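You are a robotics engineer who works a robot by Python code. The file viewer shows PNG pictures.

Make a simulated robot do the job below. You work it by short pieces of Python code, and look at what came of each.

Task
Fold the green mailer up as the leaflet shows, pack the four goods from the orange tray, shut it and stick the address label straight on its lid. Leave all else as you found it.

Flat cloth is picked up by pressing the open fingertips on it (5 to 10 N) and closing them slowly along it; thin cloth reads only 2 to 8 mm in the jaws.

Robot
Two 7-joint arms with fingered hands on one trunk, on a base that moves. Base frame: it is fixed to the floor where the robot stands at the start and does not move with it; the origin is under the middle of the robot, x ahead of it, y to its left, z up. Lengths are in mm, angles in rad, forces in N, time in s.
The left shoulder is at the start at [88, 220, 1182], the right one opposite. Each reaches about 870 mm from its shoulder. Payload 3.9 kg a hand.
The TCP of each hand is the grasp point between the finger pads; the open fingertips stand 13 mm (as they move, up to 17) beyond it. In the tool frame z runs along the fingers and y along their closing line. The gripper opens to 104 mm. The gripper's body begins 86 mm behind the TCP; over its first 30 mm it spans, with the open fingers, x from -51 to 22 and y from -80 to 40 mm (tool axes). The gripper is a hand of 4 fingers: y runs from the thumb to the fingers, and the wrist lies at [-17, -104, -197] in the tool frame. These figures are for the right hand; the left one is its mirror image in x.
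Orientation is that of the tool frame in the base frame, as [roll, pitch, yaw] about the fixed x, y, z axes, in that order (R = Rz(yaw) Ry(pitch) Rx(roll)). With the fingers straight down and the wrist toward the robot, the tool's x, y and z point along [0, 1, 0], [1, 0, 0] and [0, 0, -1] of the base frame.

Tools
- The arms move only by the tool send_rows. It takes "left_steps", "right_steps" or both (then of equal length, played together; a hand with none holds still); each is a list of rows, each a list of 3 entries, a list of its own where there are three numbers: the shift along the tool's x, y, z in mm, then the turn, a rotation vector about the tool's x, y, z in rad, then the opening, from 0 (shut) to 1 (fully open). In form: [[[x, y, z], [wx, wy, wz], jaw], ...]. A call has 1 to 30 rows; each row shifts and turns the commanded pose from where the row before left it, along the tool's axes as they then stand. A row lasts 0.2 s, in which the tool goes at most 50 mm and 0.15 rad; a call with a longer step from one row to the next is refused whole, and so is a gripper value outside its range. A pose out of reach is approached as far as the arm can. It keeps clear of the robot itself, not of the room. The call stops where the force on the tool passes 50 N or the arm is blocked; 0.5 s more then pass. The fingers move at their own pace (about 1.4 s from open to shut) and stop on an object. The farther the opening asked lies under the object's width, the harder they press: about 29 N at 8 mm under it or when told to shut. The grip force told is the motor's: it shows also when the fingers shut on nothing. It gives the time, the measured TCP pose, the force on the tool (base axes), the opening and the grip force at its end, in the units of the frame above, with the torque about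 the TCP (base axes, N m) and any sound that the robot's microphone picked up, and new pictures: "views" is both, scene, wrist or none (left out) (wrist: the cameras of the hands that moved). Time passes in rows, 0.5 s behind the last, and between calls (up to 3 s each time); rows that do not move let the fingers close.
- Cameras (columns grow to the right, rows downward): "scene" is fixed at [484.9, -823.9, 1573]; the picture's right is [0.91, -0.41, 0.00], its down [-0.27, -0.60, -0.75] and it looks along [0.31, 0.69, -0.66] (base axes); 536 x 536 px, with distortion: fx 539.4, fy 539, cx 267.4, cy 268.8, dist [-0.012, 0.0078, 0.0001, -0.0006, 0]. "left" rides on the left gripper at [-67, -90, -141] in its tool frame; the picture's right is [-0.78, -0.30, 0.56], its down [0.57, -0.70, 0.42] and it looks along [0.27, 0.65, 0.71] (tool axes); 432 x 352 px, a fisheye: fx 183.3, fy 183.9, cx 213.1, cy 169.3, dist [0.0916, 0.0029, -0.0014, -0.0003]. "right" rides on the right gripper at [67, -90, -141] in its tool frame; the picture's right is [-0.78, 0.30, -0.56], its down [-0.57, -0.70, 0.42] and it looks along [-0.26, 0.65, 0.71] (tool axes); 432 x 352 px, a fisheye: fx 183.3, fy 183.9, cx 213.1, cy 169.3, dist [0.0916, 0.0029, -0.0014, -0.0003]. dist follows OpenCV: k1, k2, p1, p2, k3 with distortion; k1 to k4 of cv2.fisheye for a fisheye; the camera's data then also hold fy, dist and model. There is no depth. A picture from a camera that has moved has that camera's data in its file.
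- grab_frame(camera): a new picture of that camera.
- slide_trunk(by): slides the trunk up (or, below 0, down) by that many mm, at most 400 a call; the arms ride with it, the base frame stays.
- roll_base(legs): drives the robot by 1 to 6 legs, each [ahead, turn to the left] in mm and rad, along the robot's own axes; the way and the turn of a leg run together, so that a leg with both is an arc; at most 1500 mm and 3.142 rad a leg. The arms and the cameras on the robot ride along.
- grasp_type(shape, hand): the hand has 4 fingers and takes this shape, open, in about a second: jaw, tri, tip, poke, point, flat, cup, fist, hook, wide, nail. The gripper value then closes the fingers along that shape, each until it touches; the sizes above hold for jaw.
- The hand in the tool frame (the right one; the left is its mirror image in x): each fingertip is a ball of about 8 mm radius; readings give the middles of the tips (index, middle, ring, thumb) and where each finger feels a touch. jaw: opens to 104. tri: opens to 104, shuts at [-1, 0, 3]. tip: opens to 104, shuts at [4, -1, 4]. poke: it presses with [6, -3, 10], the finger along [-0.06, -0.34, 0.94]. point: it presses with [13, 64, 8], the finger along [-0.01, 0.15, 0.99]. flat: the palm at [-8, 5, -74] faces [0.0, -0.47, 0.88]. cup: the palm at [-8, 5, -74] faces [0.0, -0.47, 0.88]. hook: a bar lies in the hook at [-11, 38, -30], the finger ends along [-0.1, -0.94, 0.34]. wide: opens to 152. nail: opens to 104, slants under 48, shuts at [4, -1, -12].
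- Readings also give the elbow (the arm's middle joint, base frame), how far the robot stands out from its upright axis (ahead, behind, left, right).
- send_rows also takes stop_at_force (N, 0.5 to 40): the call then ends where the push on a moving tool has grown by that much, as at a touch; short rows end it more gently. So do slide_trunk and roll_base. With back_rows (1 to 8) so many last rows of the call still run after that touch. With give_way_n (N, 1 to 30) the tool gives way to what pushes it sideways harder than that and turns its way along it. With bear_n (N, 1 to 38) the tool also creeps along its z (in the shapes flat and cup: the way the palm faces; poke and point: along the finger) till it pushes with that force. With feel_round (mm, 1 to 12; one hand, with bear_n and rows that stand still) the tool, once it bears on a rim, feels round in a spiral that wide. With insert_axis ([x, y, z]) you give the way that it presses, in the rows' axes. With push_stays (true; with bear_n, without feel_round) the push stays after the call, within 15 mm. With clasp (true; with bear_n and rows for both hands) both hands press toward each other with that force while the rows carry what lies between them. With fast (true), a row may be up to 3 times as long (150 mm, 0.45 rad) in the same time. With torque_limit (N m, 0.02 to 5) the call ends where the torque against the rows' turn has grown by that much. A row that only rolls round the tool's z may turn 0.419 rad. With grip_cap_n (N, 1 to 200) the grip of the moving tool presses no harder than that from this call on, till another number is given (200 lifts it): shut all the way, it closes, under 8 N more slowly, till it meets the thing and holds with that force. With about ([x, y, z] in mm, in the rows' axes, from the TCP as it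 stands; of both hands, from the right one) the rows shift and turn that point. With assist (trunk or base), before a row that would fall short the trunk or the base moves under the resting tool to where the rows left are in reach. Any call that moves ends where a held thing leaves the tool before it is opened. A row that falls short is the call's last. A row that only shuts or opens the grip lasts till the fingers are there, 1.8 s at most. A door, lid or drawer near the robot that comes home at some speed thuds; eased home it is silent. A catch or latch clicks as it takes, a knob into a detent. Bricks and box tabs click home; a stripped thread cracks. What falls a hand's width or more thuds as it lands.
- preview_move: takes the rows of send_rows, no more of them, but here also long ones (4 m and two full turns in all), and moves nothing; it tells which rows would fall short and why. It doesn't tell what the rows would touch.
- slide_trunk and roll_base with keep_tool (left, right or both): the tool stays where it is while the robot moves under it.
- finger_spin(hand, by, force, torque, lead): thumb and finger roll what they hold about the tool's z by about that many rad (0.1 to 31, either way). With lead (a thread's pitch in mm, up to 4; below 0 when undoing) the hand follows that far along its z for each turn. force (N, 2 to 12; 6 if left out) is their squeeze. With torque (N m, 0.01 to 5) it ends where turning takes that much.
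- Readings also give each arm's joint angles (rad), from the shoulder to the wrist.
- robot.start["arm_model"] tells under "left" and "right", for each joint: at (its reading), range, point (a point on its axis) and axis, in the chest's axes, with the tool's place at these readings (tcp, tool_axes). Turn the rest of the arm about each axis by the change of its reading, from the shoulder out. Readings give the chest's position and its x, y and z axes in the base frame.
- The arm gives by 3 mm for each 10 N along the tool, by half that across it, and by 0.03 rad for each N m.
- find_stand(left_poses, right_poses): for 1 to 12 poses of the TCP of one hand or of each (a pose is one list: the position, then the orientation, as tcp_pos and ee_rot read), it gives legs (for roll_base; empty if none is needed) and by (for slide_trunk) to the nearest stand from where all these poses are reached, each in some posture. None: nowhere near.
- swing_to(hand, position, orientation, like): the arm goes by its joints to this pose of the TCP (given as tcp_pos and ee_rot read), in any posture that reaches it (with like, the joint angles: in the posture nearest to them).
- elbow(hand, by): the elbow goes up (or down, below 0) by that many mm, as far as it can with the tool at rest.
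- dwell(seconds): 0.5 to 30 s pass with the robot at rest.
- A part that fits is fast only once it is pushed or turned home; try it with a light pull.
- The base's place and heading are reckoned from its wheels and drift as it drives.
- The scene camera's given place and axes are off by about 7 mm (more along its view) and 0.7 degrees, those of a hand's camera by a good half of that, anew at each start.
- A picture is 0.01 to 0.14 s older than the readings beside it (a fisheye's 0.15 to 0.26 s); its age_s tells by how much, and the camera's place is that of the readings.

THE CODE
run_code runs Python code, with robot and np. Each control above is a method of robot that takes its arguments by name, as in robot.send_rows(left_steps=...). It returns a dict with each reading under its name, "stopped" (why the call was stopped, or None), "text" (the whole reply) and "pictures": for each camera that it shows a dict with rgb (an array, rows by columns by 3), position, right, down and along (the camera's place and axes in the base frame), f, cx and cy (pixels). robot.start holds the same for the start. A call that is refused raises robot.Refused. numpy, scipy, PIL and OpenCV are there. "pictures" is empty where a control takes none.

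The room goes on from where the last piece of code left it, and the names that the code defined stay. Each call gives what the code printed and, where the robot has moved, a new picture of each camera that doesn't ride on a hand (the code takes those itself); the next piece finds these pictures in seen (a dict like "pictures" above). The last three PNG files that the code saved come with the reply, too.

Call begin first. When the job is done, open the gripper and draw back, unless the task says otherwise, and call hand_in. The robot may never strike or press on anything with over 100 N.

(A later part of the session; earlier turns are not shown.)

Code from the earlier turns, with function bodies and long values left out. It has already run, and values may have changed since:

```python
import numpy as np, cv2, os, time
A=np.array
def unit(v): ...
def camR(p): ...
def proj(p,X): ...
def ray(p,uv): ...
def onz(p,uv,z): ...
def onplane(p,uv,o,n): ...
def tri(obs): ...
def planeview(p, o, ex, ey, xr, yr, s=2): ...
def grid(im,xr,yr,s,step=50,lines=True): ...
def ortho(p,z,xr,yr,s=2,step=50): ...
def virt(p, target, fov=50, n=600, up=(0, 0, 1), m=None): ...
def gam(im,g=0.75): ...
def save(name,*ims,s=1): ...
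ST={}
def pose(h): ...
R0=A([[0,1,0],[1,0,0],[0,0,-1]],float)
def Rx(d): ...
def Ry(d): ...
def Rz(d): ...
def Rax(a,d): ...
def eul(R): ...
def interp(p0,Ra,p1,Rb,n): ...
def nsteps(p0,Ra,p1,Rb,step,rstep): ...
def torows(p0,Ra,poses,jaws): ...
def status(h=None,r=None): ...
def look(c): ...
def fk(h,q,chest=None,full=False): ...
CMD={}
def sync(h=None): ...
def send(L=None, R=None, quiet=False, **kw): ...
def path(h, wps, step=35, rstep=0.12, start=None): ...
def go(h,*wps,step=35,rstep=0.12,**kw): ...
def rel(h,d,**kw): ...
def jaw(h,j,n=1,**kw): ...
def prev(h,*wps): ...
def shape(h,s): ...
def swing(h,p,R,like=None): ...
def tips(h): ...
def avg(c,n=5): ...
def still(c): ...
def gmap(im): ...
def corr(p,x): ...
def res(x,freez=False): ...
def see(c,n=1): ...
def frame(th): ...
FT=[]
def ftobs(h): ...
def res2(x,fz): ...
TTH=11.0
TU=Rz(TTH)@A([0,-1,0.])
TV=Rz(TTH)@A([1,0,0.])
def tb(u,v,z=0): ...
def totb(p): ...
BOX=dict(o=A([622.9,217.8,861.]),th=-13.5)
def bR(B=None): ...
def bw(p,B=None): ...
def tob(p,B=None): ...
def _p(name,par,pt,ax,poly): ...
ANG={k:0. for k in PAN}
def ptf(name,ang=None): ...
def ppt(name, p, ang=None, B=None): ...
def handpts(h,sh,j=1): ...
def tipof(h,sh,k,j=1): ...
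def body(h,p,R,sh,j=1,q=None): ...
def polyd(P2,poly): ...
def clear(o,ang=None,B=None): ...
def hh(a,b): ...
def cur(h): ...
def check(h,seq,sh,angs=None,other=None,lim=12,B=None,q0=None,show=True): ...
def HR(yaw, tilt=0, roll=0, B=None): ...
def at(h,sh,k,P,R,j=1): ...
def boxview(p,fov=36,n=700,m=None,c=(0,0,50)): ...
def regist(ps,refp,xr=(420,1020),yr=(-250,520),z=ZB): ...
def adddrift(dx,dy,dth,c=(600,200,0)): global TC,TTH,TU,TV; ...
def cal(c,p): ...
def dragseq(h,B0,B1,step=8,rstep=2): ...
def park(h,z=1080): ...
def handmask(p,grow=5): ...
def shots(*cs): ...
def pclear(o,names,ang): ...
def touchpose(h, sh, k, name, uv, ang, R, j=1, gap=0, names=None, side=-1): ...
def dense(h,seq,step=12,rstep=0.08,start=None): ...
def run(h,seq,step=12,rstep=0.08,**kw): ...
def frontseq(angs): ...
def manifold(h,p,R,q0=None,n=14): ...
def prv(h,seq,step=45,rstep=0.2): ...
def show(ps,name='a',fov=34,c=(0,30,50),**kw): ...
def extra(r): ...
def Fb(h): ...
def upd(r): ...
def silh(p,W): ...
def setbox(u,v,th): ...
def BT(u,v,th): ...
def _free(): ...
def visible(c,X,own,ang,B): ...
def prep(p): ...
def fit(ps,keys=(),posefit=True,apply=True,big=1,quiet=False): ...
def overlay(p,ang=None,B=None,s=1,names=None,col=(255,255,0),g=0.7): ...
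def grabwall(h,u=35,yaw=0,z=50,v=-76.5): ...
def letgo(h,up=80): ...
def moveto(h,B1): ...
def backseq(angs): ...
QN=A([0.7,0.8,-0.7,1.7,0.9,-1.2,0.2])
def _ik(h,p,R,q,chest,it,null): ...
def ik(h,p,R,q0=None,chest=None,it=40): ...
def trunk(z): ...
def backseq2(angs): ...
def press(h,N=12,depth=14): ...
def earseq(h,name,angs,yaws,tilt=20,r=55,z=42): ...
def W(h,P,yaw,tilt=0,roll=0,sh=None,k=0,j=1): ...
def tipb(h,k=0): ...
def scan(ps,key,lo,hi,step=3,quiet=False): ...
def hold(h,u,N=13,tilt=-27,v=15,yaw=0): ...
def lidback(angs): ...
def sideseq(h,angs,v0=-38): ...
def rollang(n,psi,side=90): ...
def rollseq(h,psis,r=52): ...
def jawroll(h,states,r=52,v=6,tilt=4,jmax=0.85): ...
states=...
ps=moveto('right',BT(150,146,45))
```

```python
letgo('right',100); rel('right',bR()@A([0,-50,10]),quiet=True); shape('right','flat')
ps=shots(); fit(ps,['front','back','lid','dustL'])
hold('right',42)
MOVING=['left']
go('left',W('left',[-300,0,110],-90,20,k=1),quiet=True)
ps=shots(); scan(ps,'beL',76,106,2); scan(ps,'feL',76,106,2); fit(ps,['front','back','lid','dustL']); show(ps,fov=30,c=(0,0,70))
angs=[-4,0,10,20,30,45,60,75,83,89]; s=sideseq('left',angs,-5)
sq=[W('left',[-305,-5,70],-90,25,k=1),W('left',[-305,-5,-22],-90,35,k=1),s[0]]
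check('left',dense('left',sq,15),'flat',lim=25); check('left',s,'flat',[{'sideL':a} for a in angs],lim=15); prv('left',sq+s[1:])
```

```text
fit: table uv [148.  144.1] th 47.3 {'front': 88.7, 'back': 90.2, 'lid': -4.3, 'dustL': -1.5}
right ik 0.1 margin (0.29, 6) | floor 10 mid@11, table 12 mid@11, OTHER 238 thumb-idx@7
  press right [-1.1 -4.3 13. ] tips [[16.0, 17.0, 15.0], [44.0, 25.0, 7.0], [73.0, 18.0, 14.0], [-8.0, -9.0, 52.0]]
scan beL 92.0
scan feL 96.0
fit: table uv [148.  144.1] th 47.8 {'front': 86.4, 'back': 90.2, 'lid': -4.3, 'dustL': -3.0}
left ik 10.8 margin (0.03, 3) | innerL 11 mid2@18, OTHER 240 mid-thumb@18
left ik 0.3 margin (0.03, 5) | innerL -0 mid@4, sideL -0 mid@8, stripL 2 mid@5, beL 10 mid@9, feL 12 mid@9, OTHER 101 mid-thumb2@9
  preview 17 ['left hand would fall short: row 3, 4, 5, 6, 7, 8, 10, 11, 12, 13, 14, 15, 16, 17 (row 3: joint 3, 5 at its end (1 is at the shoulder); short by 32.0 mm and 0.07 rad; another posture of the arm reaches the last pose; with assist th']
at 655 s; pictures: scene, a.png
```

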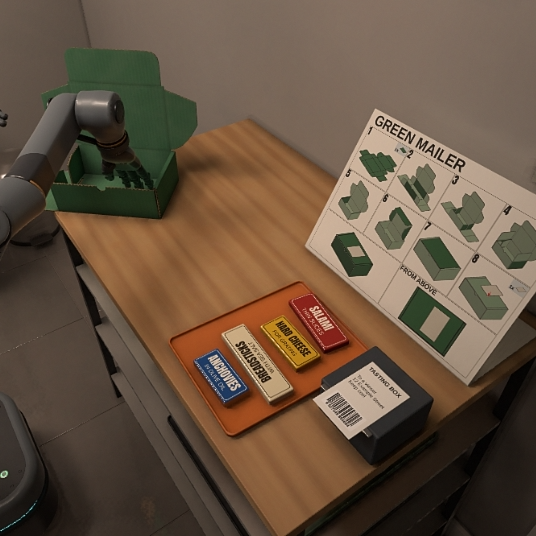

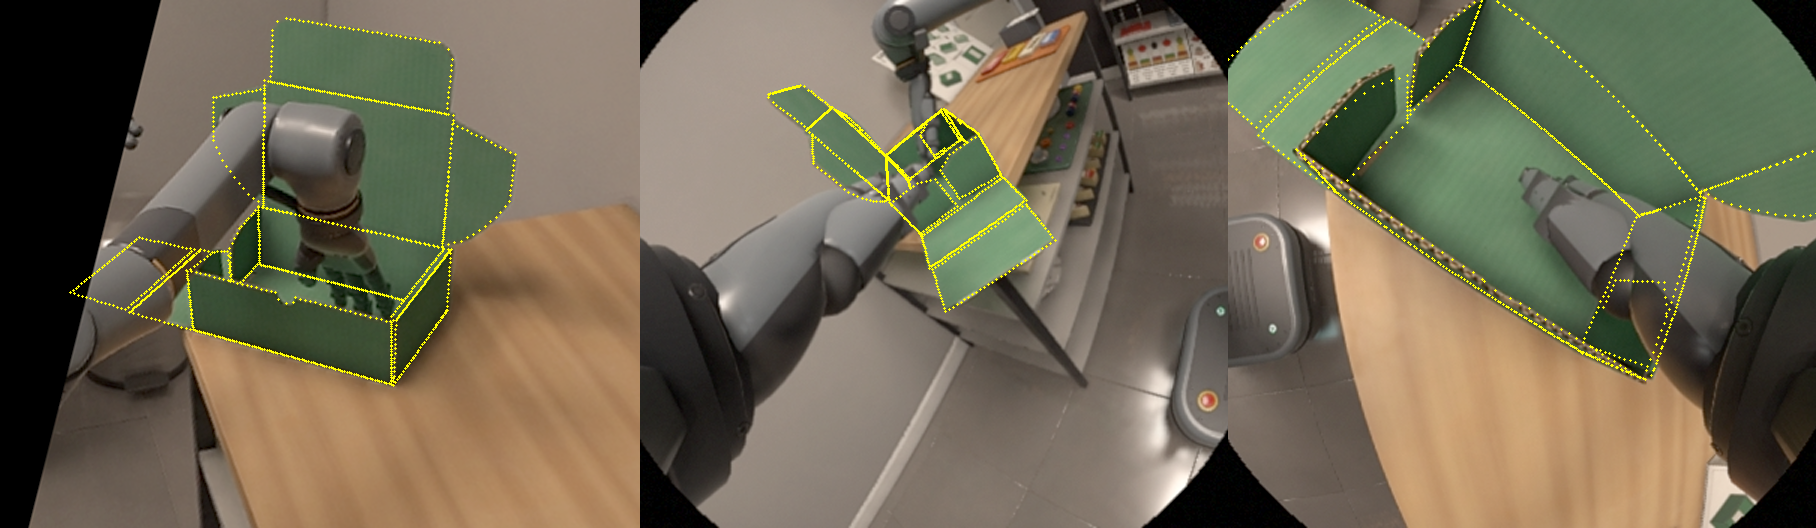

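```python
ANG['feL']=88; status('left'); print(ST['left_elbow'],ST['chest position'])
for x,e in manifold('left',*pose('left')): print(np.round(x,2).tolist(),e)
print()
for x,e in manifold('left',s[0][0],s[0][1],QN): print(np.round(x,2).tolist(),e)
```

```text
L [302.9 474.4 960.6] F [0.7 0.3 0.1] open 96.0 grip 0.1 q [0.29, 2.19, -0.7, 2.52, 2.72, -0.05, -1.04]
[-42.0, 617.4, 1381.3] [-29.2, 144.1, 1226.6]
[0.29, 2.19, -0.7, 2.52, 2.72, -0.05, -1.04] [ -46.8  618.5 1383.2]

[-0.41, 1.05, -0.36, 1.96, 2.71, -0.3, -2.06] [-121.1  600.7 1081.4]
[-0.46, 0.97, -0.3, 2.0, 2.45, -0.31, -1.85] [-135.   585.1 1069.8]
[-0.51, 0.88, -0.25, 2.03, 2.19, -0.35, -1.67] [-149.4  563.7 1055.3]
[-0.56, 0.74, -0.18, 2.05, 1.95, -0.43, -1.52] [-163.4  531.8 1036.1]
[-0.59, 0.56, -0.09, 2.05, 1.74, -0.58, -1.43] [-172.3  486.4 1012.8]
[-0.6, 0.34, 0.0, 2.06, 1.58, -0.76, -1.41] [-169.6  431.2  990.4]
[-0.59, 0.12, 0.11, 2.06, 1.44, -0.96, -1.42] [-152.   374.3  973.3]
[-0.55, -0.1, 0.23, 2.05, 1.31, -1.15, -1.46] [-121.   321.7  964. ]
[-0.47, -0.31, 0.37, 2.05, 1.18, -1.34, -1.52] [-80.3 278.2 962.7]
at 655 s; pictures: none, as the robot has not moved
```

```python
go('left',W('left',[-270,20,80],-100,22,k=1),quiet=True)
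r=upd(robot.elbow(hand='left',by=-330)); extra(r); status('left'); print(ST['left_elbow'])
sq=[W('left',[-305,-5,50],-92,25,k=1),W('left',[-305,-5,-22],-90,35,k=1),s[0]]
prv('left',sq+s[1:])
```

```text
>> left hand out of reach, approached as far as the arm can: row 1
L [303.5 468.  922.1] F [-0.8 -0.5  0.4] open 96.0 grip 0.1 q [1.92, 2.12, -2.56, 2.46, 2.12, -0.16, -0.96]
[-80.0, 642.5, 1293.7]
  preview 15 ['left hand would fall short: row 1, 2, 3, 4, 5, 6, 12, 13, 14, 15 (row 1: joint 3, 5 at its end (1 is at the shoulder); short by 19.0 mm and 0.035 rad; another posture of the arm reaches the last pose; with assist the robot looks f']
at 658 s; pictures: scene
```

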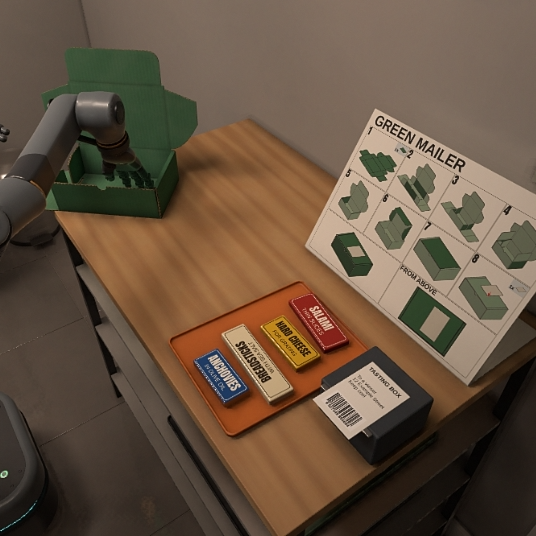

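```python
sync('left'); w=([480,720,1000],Rz(-25)@R0)
prv('left',[w]); go('left',w); status('left')
q=ik('left',A(w[0],float),w[1],QN)[0]; print(np.round(q,2))
swing('left',A([490,720,990.]),w[1],q); status('left'); print(ST['left_elbow'])
```

```text
preview 8 ['every row is in reach']
L [480.5 719.4 999.1] F [ 0.4 -0.5  0.1] open 96.0 grip 0.1 q [1.65, 1.5, -1.96, 1.34, 2.53, -0.77, -0.92]
[ 0.5  1.2 -0.3  1.4  1.6 -1.2 -0.6]
L [490.9 720.2 990.1] F [ 0.  -0.4 -0.4] open 96.0 grip 0.0 q [0.54, 1.19, -0.27, 1.36, 1.58, -1.21, -0.6]
[75.9, 651.4, 1153.4]
at 665 s; pictures: scene
```

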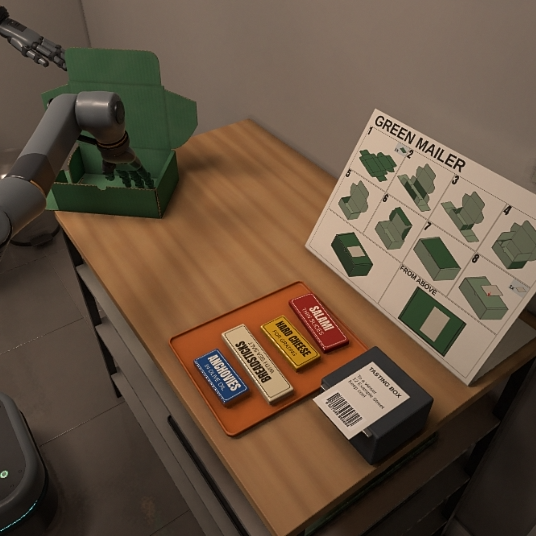

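```python
sq=[W('left',[-310,150,-10],-90,25,k=1),W('left',[-290,60,-35],-90,35,k=1),s[0]]
check('left',dense('left',sq,15),'flat',lim=30); ok=prv('left',sq+s[1:])
if ok:
    run('left',sq,step=25); status('left'); print(ST['left_elbow']); prv('left',s[1:]+rollseq('left',[0,30,60,90,110]))
```

```text
left ik 0.0 margin (0.46, 4) | innerL 11 mid2@31, OTHER 240 mid-thumb@31
  preview 21 ['every row is in reach']
L [305.8 414.4 764.5] F [-0.5 -0.1  0.4] open 96.0 grip 0.0 q [-0.59, 0.58, -0.1, 2.06, 1.77, -0.56, -1.44]
[-170.6, 491.4, 1015.0]
  preview 15 ['every row is in reach']
at 669 s; pictures: scene
```

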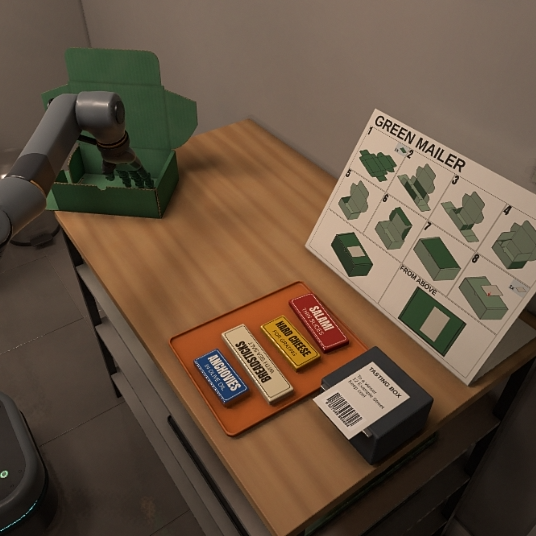

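```python
for a,x in zip(angs[1:],s[1:]):
    r=run('left',[x],step=7,stop_at_force=8,quiet=True); print(a,Fb('left'),end='; ')
    if r['stopped']: break
status('left')
ANG['sideL']=a; ps=shots(); fit(ps,['sideL','stripL','front','back','lid']); show(ps,fov=30,c=(-30,0,70))
psis=[0,15,30,45,60,75,90,100,110]; s=rollseq('left',psis)
s0=(s[0][0]+bR()@A([-8,0,0]),s[0][1],1)
check('left',s,'flat',[rollang('L',a) for a in psis],lim=20); prv('left',[s0]+s[1:])
print({a:{k:(round(v[0]),v[1]) for k,v in clear(cur('right'),rollang('L',a)).items() if k=='innerL'} for a in(60,90,110,130)})
```

```text
0 [0.  0.1 0.4]; 10 [-0.2 -0.6 -0.2]; 20 [-1.5 -1.   0. ]; 30 [-1.1  0.1 -0.9]; 45 [-4.6  0.3  3.6]; 60 [-5.6 -0.9  9.3]; 75 [-3.7 -0.6  9.9]; 83 [-2.5  1.2  8.6]; 89 [-4.9  1.3  9.3]; L [394.2 363.9 907.7] F [-3.5  3.6  9.3] open 96.0 grip 0.0 q [-0.09, 0.58, -0.36, 2.35, 0.6, -1.2, -0.06]
fit: table uv [148.6 147. ] th 48.3 {'sideL': 89.0, 'stripL': 6.5, 'front': 86.4, 'back': 90.2, 'lid': -4.3}
left ik 0.1 margin (0.07, 4) | innerL -0 mid@8, OTHER 31 mid-thumb2@8
  preview 10 ['every row is in reach']
{60: {'innerL': (32, 'thumb2')}, 90: {'innerL': (14, 'thumb2')}, 110: {'innerL': (17, 'thumb')}, 130: {'innerL': (34, 'thumb')}}
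at 682 s; pictures: scene, a.png
```

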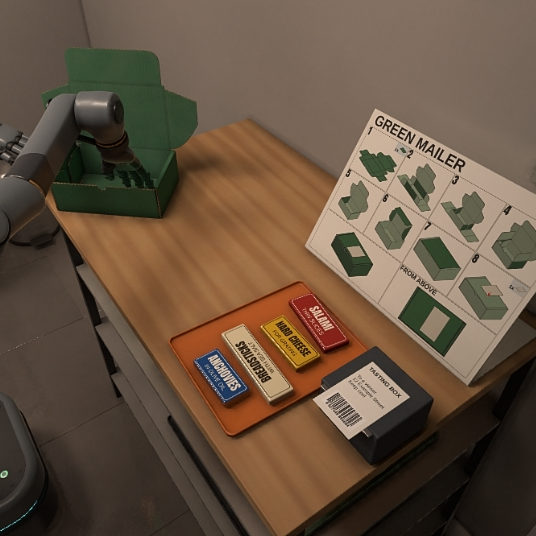

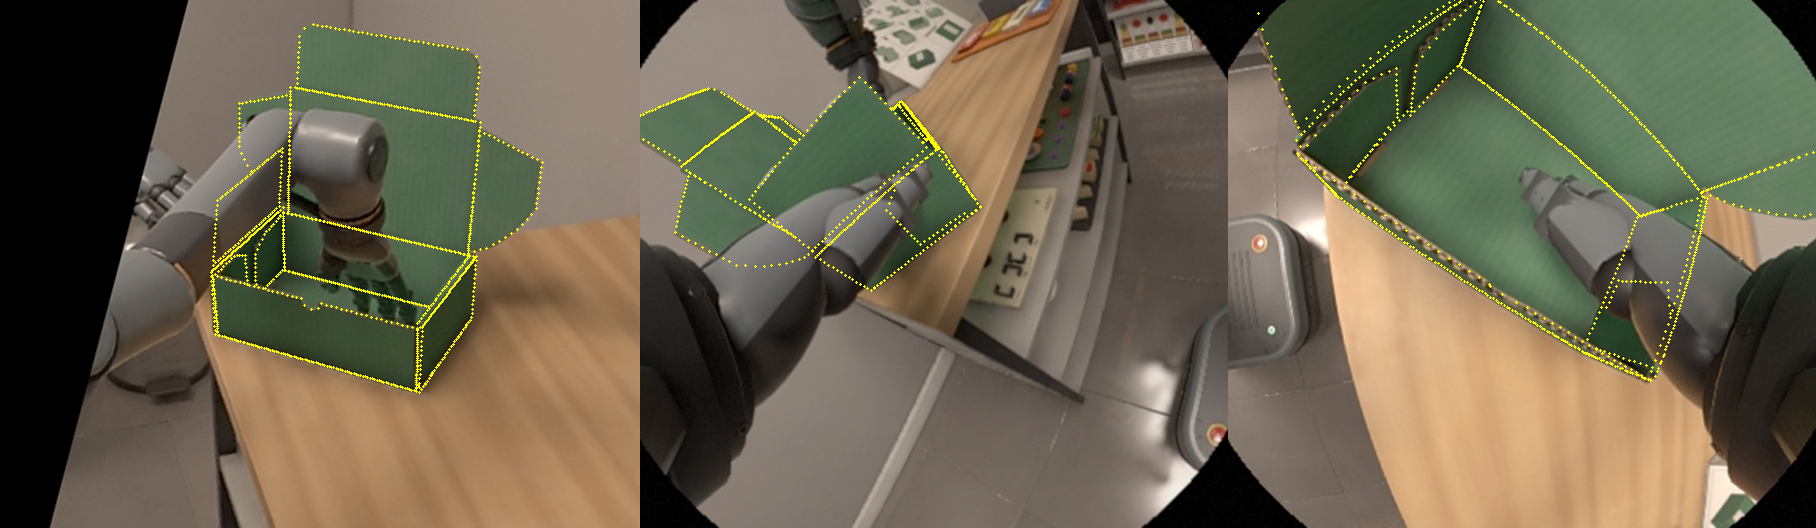

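```python
r=upd(robot.dwell(seconds=1)); print(r['text'])
print(tob(CMD['left'][0]),tob(pose('left')[0]))
print({k:(round(v[0]),v[1]) for k,v in clear(cur('left')).items() if v[0]<60})
save('a',gam(ps[0]['rgb'][20:330,0:240],0.6),s=2.5)
```

```text
t: 682.6
left_tcp_pos: [391.6, 364.0, 907.0]
left_ee_rot: [3.006, -0.008, 1.033]
left_contact_force: [-5.4, 2.7, 8.0]
left_mean force: [-4.54, 2.9, 8.17]
left_wrist_torque: [-0.48, -0.87, 0.04]
left_opening: 96.0
left_grip_force: 0.0
left_shape: flat
left_fingertips: [[-16.0, 95.2, -23.5], [11.3, 104.8, -18.6], [38.9, 97.2, -23.9], [-40.5, 55.7, -46.5]]
left_touch: [-, [10.3, 114.0, -17.6], -, -]
left_joint angles: [-0.087, 0.585, -0.356, 2.354, 0.599, -1.201, -0.058]
left_elbow: [-30.5, 524.7, 976.3]
right_tcp_pos: [580.8, 179.2, 892.7]
right_ee_rot: [-2.72, 0.016, 2.583]
right_contact_force: [1.7, -0.4, 12.4]
right_mean force: [1.38, -0.3, 12.81]
right_still pressing with: 13
right_wrist_torque: [1.04, -0.9, -0.14]
right_opening: 96.1
right_grip_force: 0.0
right_shape: flat
right_fingertips: [[17.7, 94.7, -24.6], [-10.4, 105.5, -18.9], [-39.1, 96.3, -24.3], [41.3, 55.4, -47.1]]
right_touch: [-, [-10.9, 107.9, -15.0], -, -]
right_joint angles: [0.871, 0.501, -0.801, 1.44, 0.941, -1.491, 0.04]
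right_elbow: [345.2, -93.8, 1083.3]
trunk travel left (down, up): [-678.0, 262.0]
robot x, y, heading: [-31.2, 146.1, 0.202]
stands out: [712.0, 235.0, 448.0, 384.0]
chest position: [-30.5, 143.9, 1225.3]
chest axes: [[0.9804, 0.1969, 0.0031], [-0.1969, 0.9804, -0.0007], [-0.0032, 0.0001, 1.0]]
[-230.2  -16.1   39.5] [-231.   -15.8   45.5]
{'front': (46, 'idx'), 'back': (52, 'ring'), 'lid': (55, 'ring'), 'feL': (10, 'mid'), 'beL': (18, 'mid'), 'dustL': (51, 'ring'), 'sideL': (4, 'mid'), 'stripL': (5, 'mid'), 'innerL': (9, 'mid')}
at 683 s; pictures: scene, a.png
```

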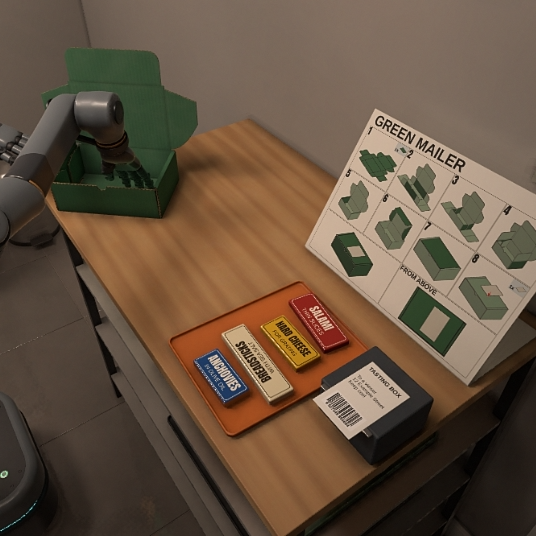

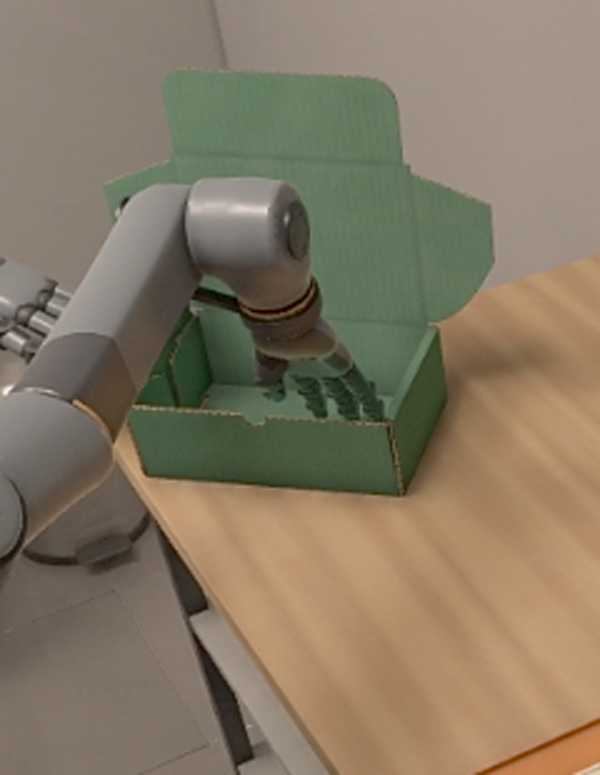

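```python
rel('left',bR()@A([-4,0,12]),step=5); print(Fb('left'))
run('left',[s0],step=10,quiet=True); print(Fb('left'))
for a,x in zip(psis[1:],s[1:]):
    r=run('left',[x],step=7,stop_at_force=8,quiet=True); print(a,Fb('left'),end='; ')
    if r['stopped']: break
ANG.update(rollang('L',a)); ps=shots(); fit(ps,['front','back']); show(ps[::2],fov=30,c=(-30,0,70)); status('left')
```

```text
>> left_touch: [-, [11.4, 109.6, -13.5], -, -]
[-1.3  0.6  0.4]
[ 0.2 -0.9 -0.4]
15 [-1.1 -0.5  0.9]; 30 [-2.2  0.2  0.1]; 45 [-1.7  1.2  0.1]; 60 [-0.9  0.1  0.5]; 75 [-0.8 -0.1  1.1]; 90 [-0.9 -0.1  0.8]; 100 [0.6 0.4 1.4]; 110 [1.6 1.  1.2]; fit: table uv [148.2 144.7] th 47.6 {'front': 87.2, 'back': 90.2}
L [452.4 329.1 938. ] F [1.9 0.1 1.2] open 96.0 grip 0.1 q [0.41, 0.52, -0.52, 2.09, 0.66, -1.6, 0.16]
at 694 s; pictures: scene, a.png
```

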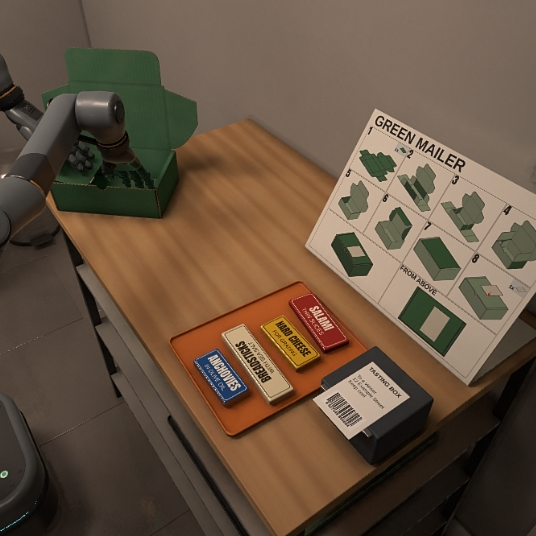

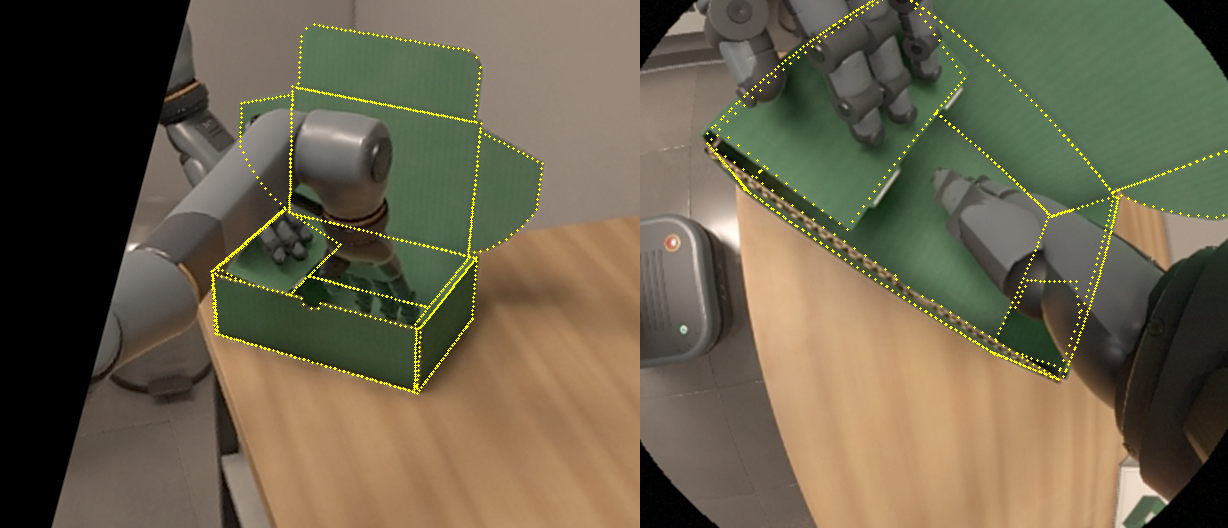

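```python
run('left',rollseq('left',[95,75,55,35]),step=10,quiet=True); rel('left',bR()@A([-40,-8,22]),quiet=True)
shape('left','jaw'); sync('left')
ANG.update(rollang('L',62,72)); ps=shots(); fit(ps,['sideL','stripL','innerL'])
s=jawroll('left',states[:10],r=56); s2=list(s)
for i,jj in [(4,.74),(5,.68),(6,.64),(7,.59)]:
    p,R,j=s[i]; s2[i]=(p+R@(tipof('left','jaw',1,j)-tipof('left','jaw',1,jj)),R,jj)
print([round(x[2],2) for x in s2]); check('left',s2,'jaw',[rollang('L',b,a) for a,b,c in states[:10]],lim=8)
if prv('left',s2):
    run('left',s2[:1],step=15,quiet=True)
    for st_,x in list(zip(states,s2))[1:10]:
        r=run('left',[x],step=14,stop_at_force=8,quiet=True); print(st_[:2],Fb('left'),ST['left_opening'],tipb('left',1),tipb('left',3))
        if r['stopped']: break
    ps=shots('right','left'); save('a',gam(virt(ps[0],bw([-110,0,30]),60,500,m=400)['rgb'],0.6),gam(virt(ps[1],bw([-110,-10,50]),80,500,m=400)['rgb'],0.6))
```

```text
fit: table uv [148.9 145.6] th 48.0 {'sideL': 76.0, 'stripL': 44.7, 'innerL': 29.9}
[0.85, 0.85, 0.85, 0.85, 0.74, 0.68, 0.64, 0.59, np.float64(0.52), np.float64(0.44)]
left ik 0.2 margin (0.23, 4) | sideL 1 thumb2@8, feL 1 thumb2@8, innerL 2 mid@1, stripL 2 thumb2@8, OTHER 25 mid2-thumb2@7
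  preview 11 ['every row is in reach']
(72, 62) [ 0.1 -0.5  0.1] 89.5 [-109.0, 6.0, 130.0] [-213.0, -5.0, 124.0]
(80, 66) [-0.4  0.1  0.2] 89.4 [-88.0, 7.0, 124.0] [-192.0, -5.0, 118.0]
(88, 72) [-0.1  0.2  0.7] 88.3 [-68.0, 7.0, 114.0] [-172.0, -5.0, 108.0]
(90, 85) [-0.  -1.2  1.3] 78.2 [-57.0, 6.0, 99.0] [-151.0, -5.0, 94.0]
(90, 100) [-0.8 -0.2  1.1] 70.3 [-54.0, 6.0, 86.0] [-142.0, -4.0, 82.0]
(90, 112) [0.1 0.2 0.8] 68.5 [-54.0, 7.0, 73.0] [-139.0, -5.0, 68.0]
(90, 124) [-0.1 -1.1  1.5] 63.2 [-58.0, 6.0, 62.0] [-138.0, -4.0, 57.0]
(90, 136) [0.6 0.4 1.5] 51.3 [-62.0, 5.0, 50.0] [-129.0, -5.0, 46.0]
(90, 148) [ 1.4 -0.4  0.8] 44.8 [-71.0, 7.0, 39.0] [-131.0, -5.0, 36.0]
at 711 s; pictures: scene, a.png
```

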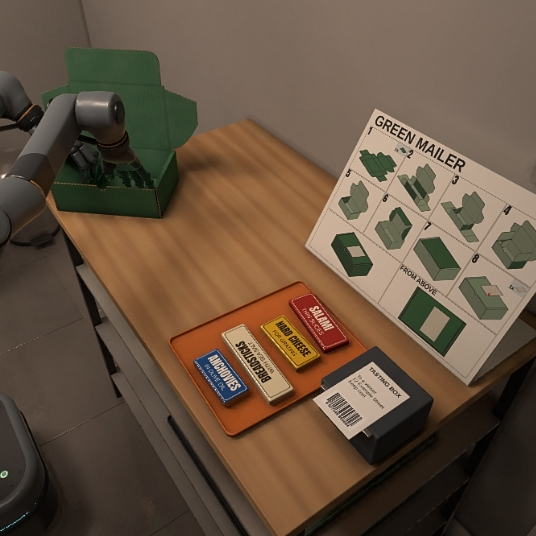

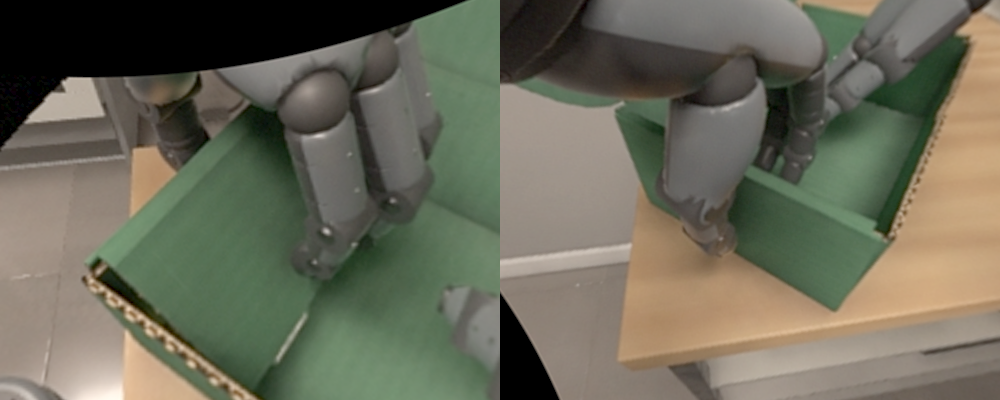

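```python
sync('left'); c=tob(CMD['left'][0]); print(c); R=CMD['left'][1]
for u,z,j in [(-105,31,.34),(-108,30,.25),(-110,31,.15),(-111,32,0.0)]:
    r=go('left',(bw([u,c[1],z]),R,j),step=14,stop_at_force=12,grip_cap_n=30); print(Fb('left'),ST['left_opening'],ST['left_grip_force'],tipb('left',1),tipb('left',3))
r=jaw('left',0,n=5); print(Fb('left'),ST['left_opening'],ST['left_grip_force'],tipb('left',1),tipb('left',3))
```

```text
[-101.9   -4.6   41.2]
  >> left_touch: [[-8.8, 22.6, 6.7], [11.3, 22.0, 7.3], -, [0.6, -16.0, 3.2]]
[ 1.  -1.5  3.2] 37.7 6.4 [-78.0, 7.0, 28.0] [-130.0, -4.0, 27.0]
  >> left_touch: [[-8.8, 15.5, 4.5], [11.3, 16.0, 6.2], -, [-0.9, -11.6, 2.1]]
[-2.2 -0.6  0.6] 31.2 12.7 [-87.0, 7.0, 28.0] [-126.0, -5.0, 28.0]
  >> left_touch: [[-8.8, 15.3, 4.9], [11.7, 15.4, 5.4], [31.2, 13.9, 2.4], [0.4, -11.5, 2.1]]
[-1.6 -1.6  0.3] 25.0 17.7 [-87.0, 8.0, 26.0] [-126.0, -4.0, 27.0]
  >> left_touch: [[-8.0, 11.3, 4.1], [10.8, 11.1, 3.5], [30.6, 10.1, 0.0], [-0.1, -8.6, 2.1]]
[-3.4 -1.8 -1.8] 18.6 29.1 [-95.0, 8.0, 28.0] [-126.0, -3.0, 29.0]
  >> left_mean force: [-5.35, 1.87, -1.99] | left_touch: [[-7.9, 5.9, 2.8], [10.7, 6.0, 1.5], [31.3, 7.5, -0.7], [0.3, -2.2, 0.1]] | right_mean force: [2.93, -0.92, 12.42] | heard: click, click
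[-6.  -1.1 -1.6] 9.6 29.1 [-100.0, 6.0, 28.0] [-120.0, -5.0, 28.0]
at 717 s; pictures: scene
```

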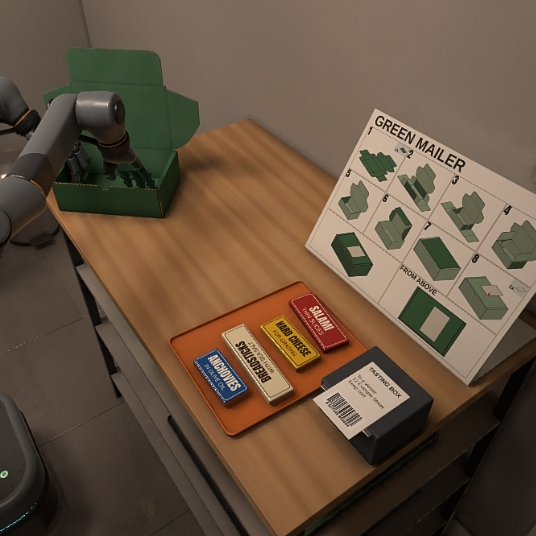

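```python
sync(); r=jaw('left',.2,n=2); r=jaw('left',.4,n=2); ANG.update(rollang('L',180)); ANG.update(feL=90,beL=90,feR=90,beR=90)
ps=shots('right'); im1=gam(virt(ps[0],bw([-110,0,30]),60,500,m=400)['rgb'],0.6)
rel('left',[0,0,100],step=15,quiet=True); go('left',([520,600,1060],Rz(-25)@R0),quiet=True)
sync('right'); rel('right',bR()@A([0,-5,30]),step=10,quiet=True); rel('right',bR()@A([0,-70,90]),step=20,quiet=True); shape('right','jaw')
ps=shots(); fit(ps,['front','back','lid'])
grabwall('right'); moveto('right',BT(260,150,25)); ps=moveto('right',BT(400,135,-2)); status()
save('a',im1,overlay(boxview(ps[0],36,500,400,(0,0,100))),overlay(ps[1]))
```

```text
>> left_mean force: [-0.44, 0.37, -0.13] | right_mean force: [3.49, -0.66, 12.74] | heard: click, click, click, click
  >> left_mean force: [-0.11, -0.06, 0.0] | right_mean force: [3.47, -0.39, 13.27]
fit: table uv [147.6 141.2] th 37.2 {'front': 87.5, 'back': 84.4, 'lid': -0.5}
  grip 0.2 18.5
fit: table uv [265.3 153.5] th 19.3 {}
fit: table uv [400.9 139.4] th -2.0 {}
L [ 521.9  599.9 1059.6] F [-0.4 -0.4 -0.4] open 40.0 grip 0.0 q [0.58, 0.81, 0.01, 1.66, 1.12, -1.57, -0.29]
R [566.7 -40.7 912.9] F [0.4 0.8 1.2] open 0.2 grip 18.1 q [0.14, 0.94, -0.32, 2.07, 0.6, -1.26, 0.58]
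at 750 s; pictures: scene, a.png
```

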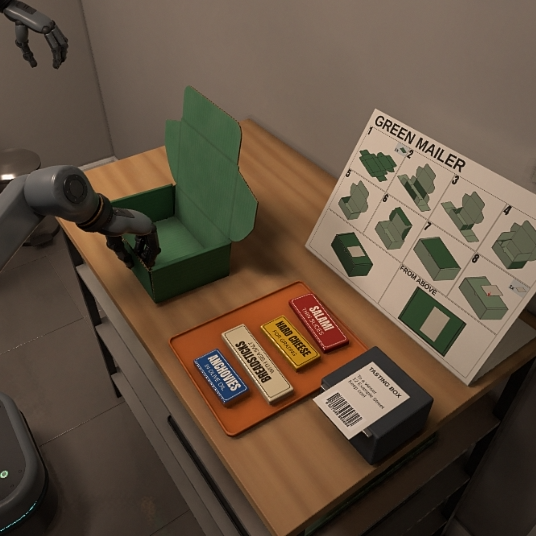

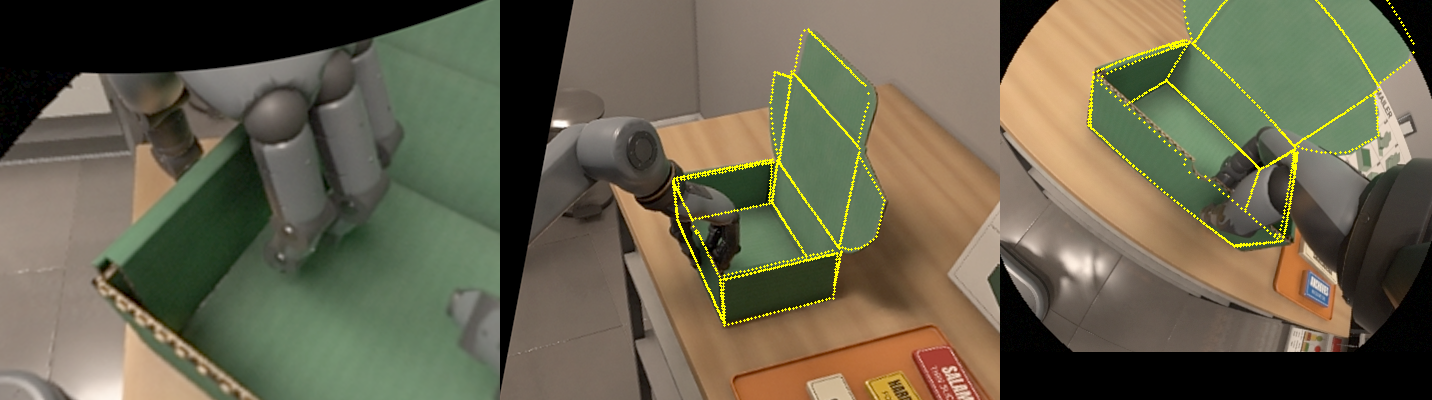

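```python
letgo('right',90)
go('right',(bw([75,-40,150]),HR(35)),quiet=True)
ps=shots('scene','right'); fit(ps,['front','back','lid','tuck','dustL','dustR']); fit(ps,['sideL','sideR'],False)
iml=gam(virt(ps[1],bw([-110,0,10]),55,600,m=450)['rgb'],0.55)
imS=overlay(boxview(ps[0],34,560,450,(0,0,110)))
go('right',([560,-330,1080],Rz(25)@R0),quiet=True)
t=('left',(bw([-75,-40,150]),HR(-35))); print(prev(*t).split('\n')[0])
go('left',(bw([-230,-120,190]),HR(-35)),t[1],quiet=True)
ps=shots('scene','left'); fit(ps,['front','back','lid','tuck','dustL','dustR'])
save('a',iml,gam(virt(ps[1],bw([110,0,10]),55,600,m=450)['rgb'],0.55),imS)
```

```text
fit: table uv [404.8 134.9] th -0.6 {'front': 86.4, 'back': 85.5, 'lid': -2.2, 'tuck': 1.8, 'dustL': -1.0, 'dustR': 1.7}
fit: table uv [404.8 134.9] th -0.6 {'sideL': 90.0, 'sideR': 89.3}
every row is in reach
fit: table uv [404.9 134.5] th -0.7 {'front': 86.5, 'back': 85.9, 'lid': -2.6, 'tuck': -0.3, 'dustL': -1.3, 'dustR': 1.9}
at 762 s; pictures: scene, a.png
```

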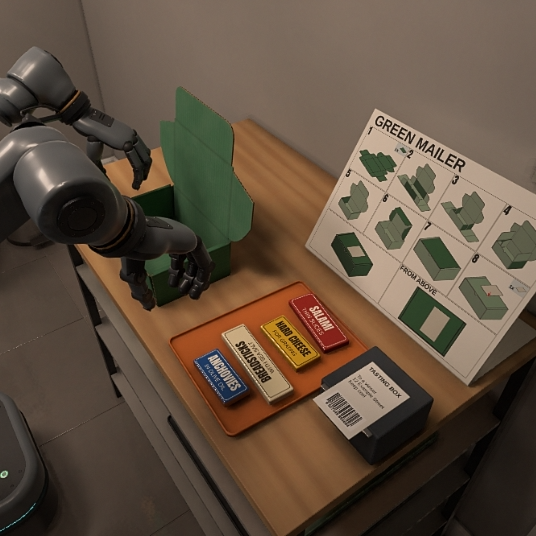

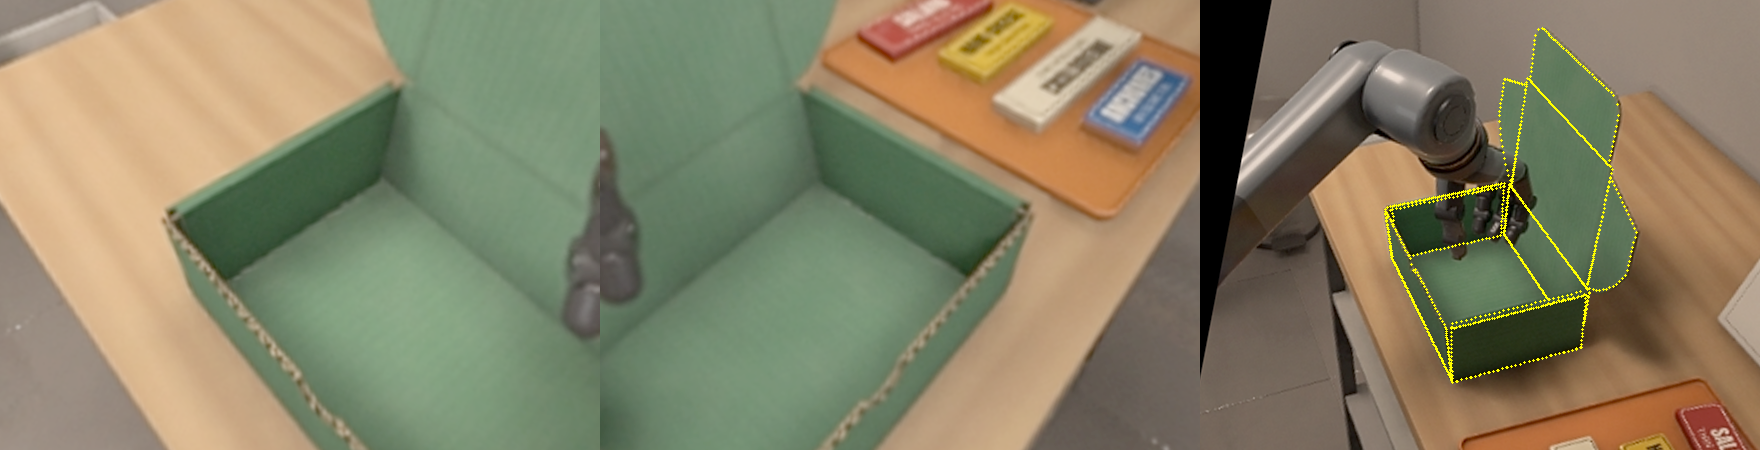

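```python
def rb(x,y,z):
    X,Y,H=ST['robot x, y, heading']; return A([X,Y,0])+Rz(np.degrees(H))@A([x,y,z],float)
def rR(yaw=0,tilt=0): return Rz(np.degrees(ST['robot x, y, heading'][2])+yaw)@Ry(-tilt)@R0
go('left',(rb(500,180,1070),rR(-20)),quiet=True); go('right',(rb(500,-200,1070),rR(20)),quiet=True); status()
SREF=see('scene',2)
X,Y,H=ST['robot x, y, heading']; tgt=tb(480,-470); d=tgt[:2]-[X,Y]; a1=np.arctan2(-d[1],-d[0])-H; print(totb([X,Y,0]),d,a1)
r=upd(robot.roll_base(legs=[[0,float(a1)],[-float(np.linalg.norm(d)),0],[0,float(np.radians(TTH)-H-a1)]])); extra(r); sync(); print(r['stopped'],ST['robot x, y, heading'],totb(ST['robot x, y, heading'])); status()
```

```text
L [ 422.1  422.5 1072.1] F [-0.1 -0.6 -1. ] open 40.2 grip 0.1 q [0.41, 1.12, -0.28, 2.43, 0.98, -1.46, 0.69]
R [ 503.4   53.6 1071.1] F [ 0.4 -0.2  0.7] open 27.5 grip 0.0 q [0.48, 1.13, -0.31, 2.37, 1.05, -1.49, 0.65]
[ 138.1 -493.1 -860. ] [  89.3 -330.8] 1.6323749890873325
None [58.3, -182.1, 0.195] [ 477.4 -469.3 -859.8]
L [ 516.    93.6 1072.5] F [ 0.2  0.1 -0.5] open 40.2 grip 0.0 q [0.41, 1.12, -0.28, 2.43, 0.98, -1.46, 0.69]
R [ 594.7 -276.9 1072.2] F [0.2 0.  0.1] open 27.5 grip 0.1 q [0.47, 1.13, -0.31, 2.37, 1.05, -1.49, 0.65]
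at 778 s; pictures: scene
```

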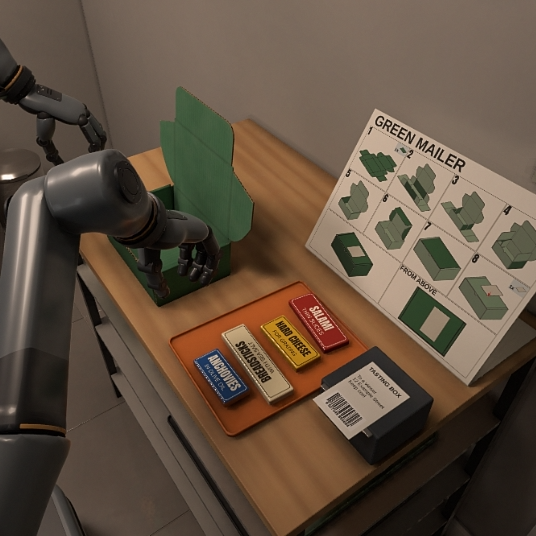

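```python
go('left',(bw([-150,-130,170]),HR(-15),1),quiet=True); go('right',(bw([170,-120,170]),HR(25),1),quiet=True)
ps=shots('left','right'); B0=dict(BOX)
for p in ps: fit([p],apply=False)
Bn,_=fit(ps,apply=False); d=Bn['o']-B0['o']; adddrift(d[0],d[1],Bn['th']-B0['th'],c=B0['o']*[1,1,0]); print(d,Bn['th']-B0['th'])
GV=[]
for P,yaw,tl in [(tb(720,120,150),0,0),(tb(780,230,130),25,-5),(tb(690,260,120),-15,-10),(tb(820,130,170),-5,0),(tb(900,140,190),20,0)]:
    R=Rz(TTH+yaw)@Ry(-tl)@R0
    if prv('right',[(P,R,1)]): go('right',(P,R,1),quiet=True); robot.dwell(seconds=.5); GV.append(see('right',2))
go('right',(tb(800,-60,200),rR(10),1),quiet=True)
S=see('scene',3)
def tview(p,z,ur=(560,980),vr=(20,400),s=1.4,step=50): return grid(planeview(p,tb(0,0,z),TU,TV,ur,vr,s),ur,vr,s,step)
save('a',np.vstack([np.hstack([tview(p,22) for p in (SCENE0_:=cal('scene',FT[0][0]),GV[0],GV[1])]),np.hstack([tview(p,22) for p in GV[2:5]])]))
```

```text
Traceback (most recent call last):
  File "code81", line 13
SyntaxError: assignment expression cannot be used in a comprehension iterable expression
at 778 s; pictures: none, as the robot has not moved
```

```python
go('left',(bw([-150,-130,170]),HR(-15),1),quiet=True); go('right',(bw([170,-120,170]),HR(25),1),quiet=True)
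ps=shots('left','right'); B0=dict(BOX)
for p in ps: fit([p],apply=False)
Bn,_=fit(ps,apply=False); d=Bn['o']-B0['o']; adddrift(d[0],d[1],Bn['th']-B0['th'],c=B0['o']*[1,1,0]); print(d,Bn['th']-B0['th'])
GV=[]
for P,yaw,tl in [(tb(720,120,150),0,0),(tb(780,200,140),25,-5),(tb(720,220,130),-10,-10),(tb(820,110,170),-5,0),(tb(900,110,190),20,0)]:
    R=Rz(TTH+yaw)@Ry(-tl)@R0
    if prv('right',[(P,R,1)]): go('right',(P,R,1),quiet=True); robot.dwell(seconds=.5); GV.append(see('right',2))
def tview(p,z,ur=(560,980),vr=(20,400),s=1.4,step=50): return grid(planeview(p,tb(0,0,z),TU,TV,ur,vr,s),ur,vr,s,step)
SC0=cal('scene',FT[0][0])
save('a',np.vstack([np.hstack([tview(p,22) for p in (SC0,GV[0],GV[1])]),np.hstack([tview(p,22) for p in GV[2:5]])]))
```

```text
fit: table uv [391.7 137.2] th 0.3 {}
fit: table uv [392.7 138.5] th 0.3 {}
fit: table uv [392.1 137.7] th 0.2 {}
[ 0.6 13.1  0. ] 0.928813660583625
  preview 4 ['every row is in reach']
  preview 3 ['every row is in reach']
  preview 4 ['every row is in reach']
  preview 4 ['every row is in reach']
  preview 3 ['every row is in reach']
at 798 s; pictures: scene, a.png
```

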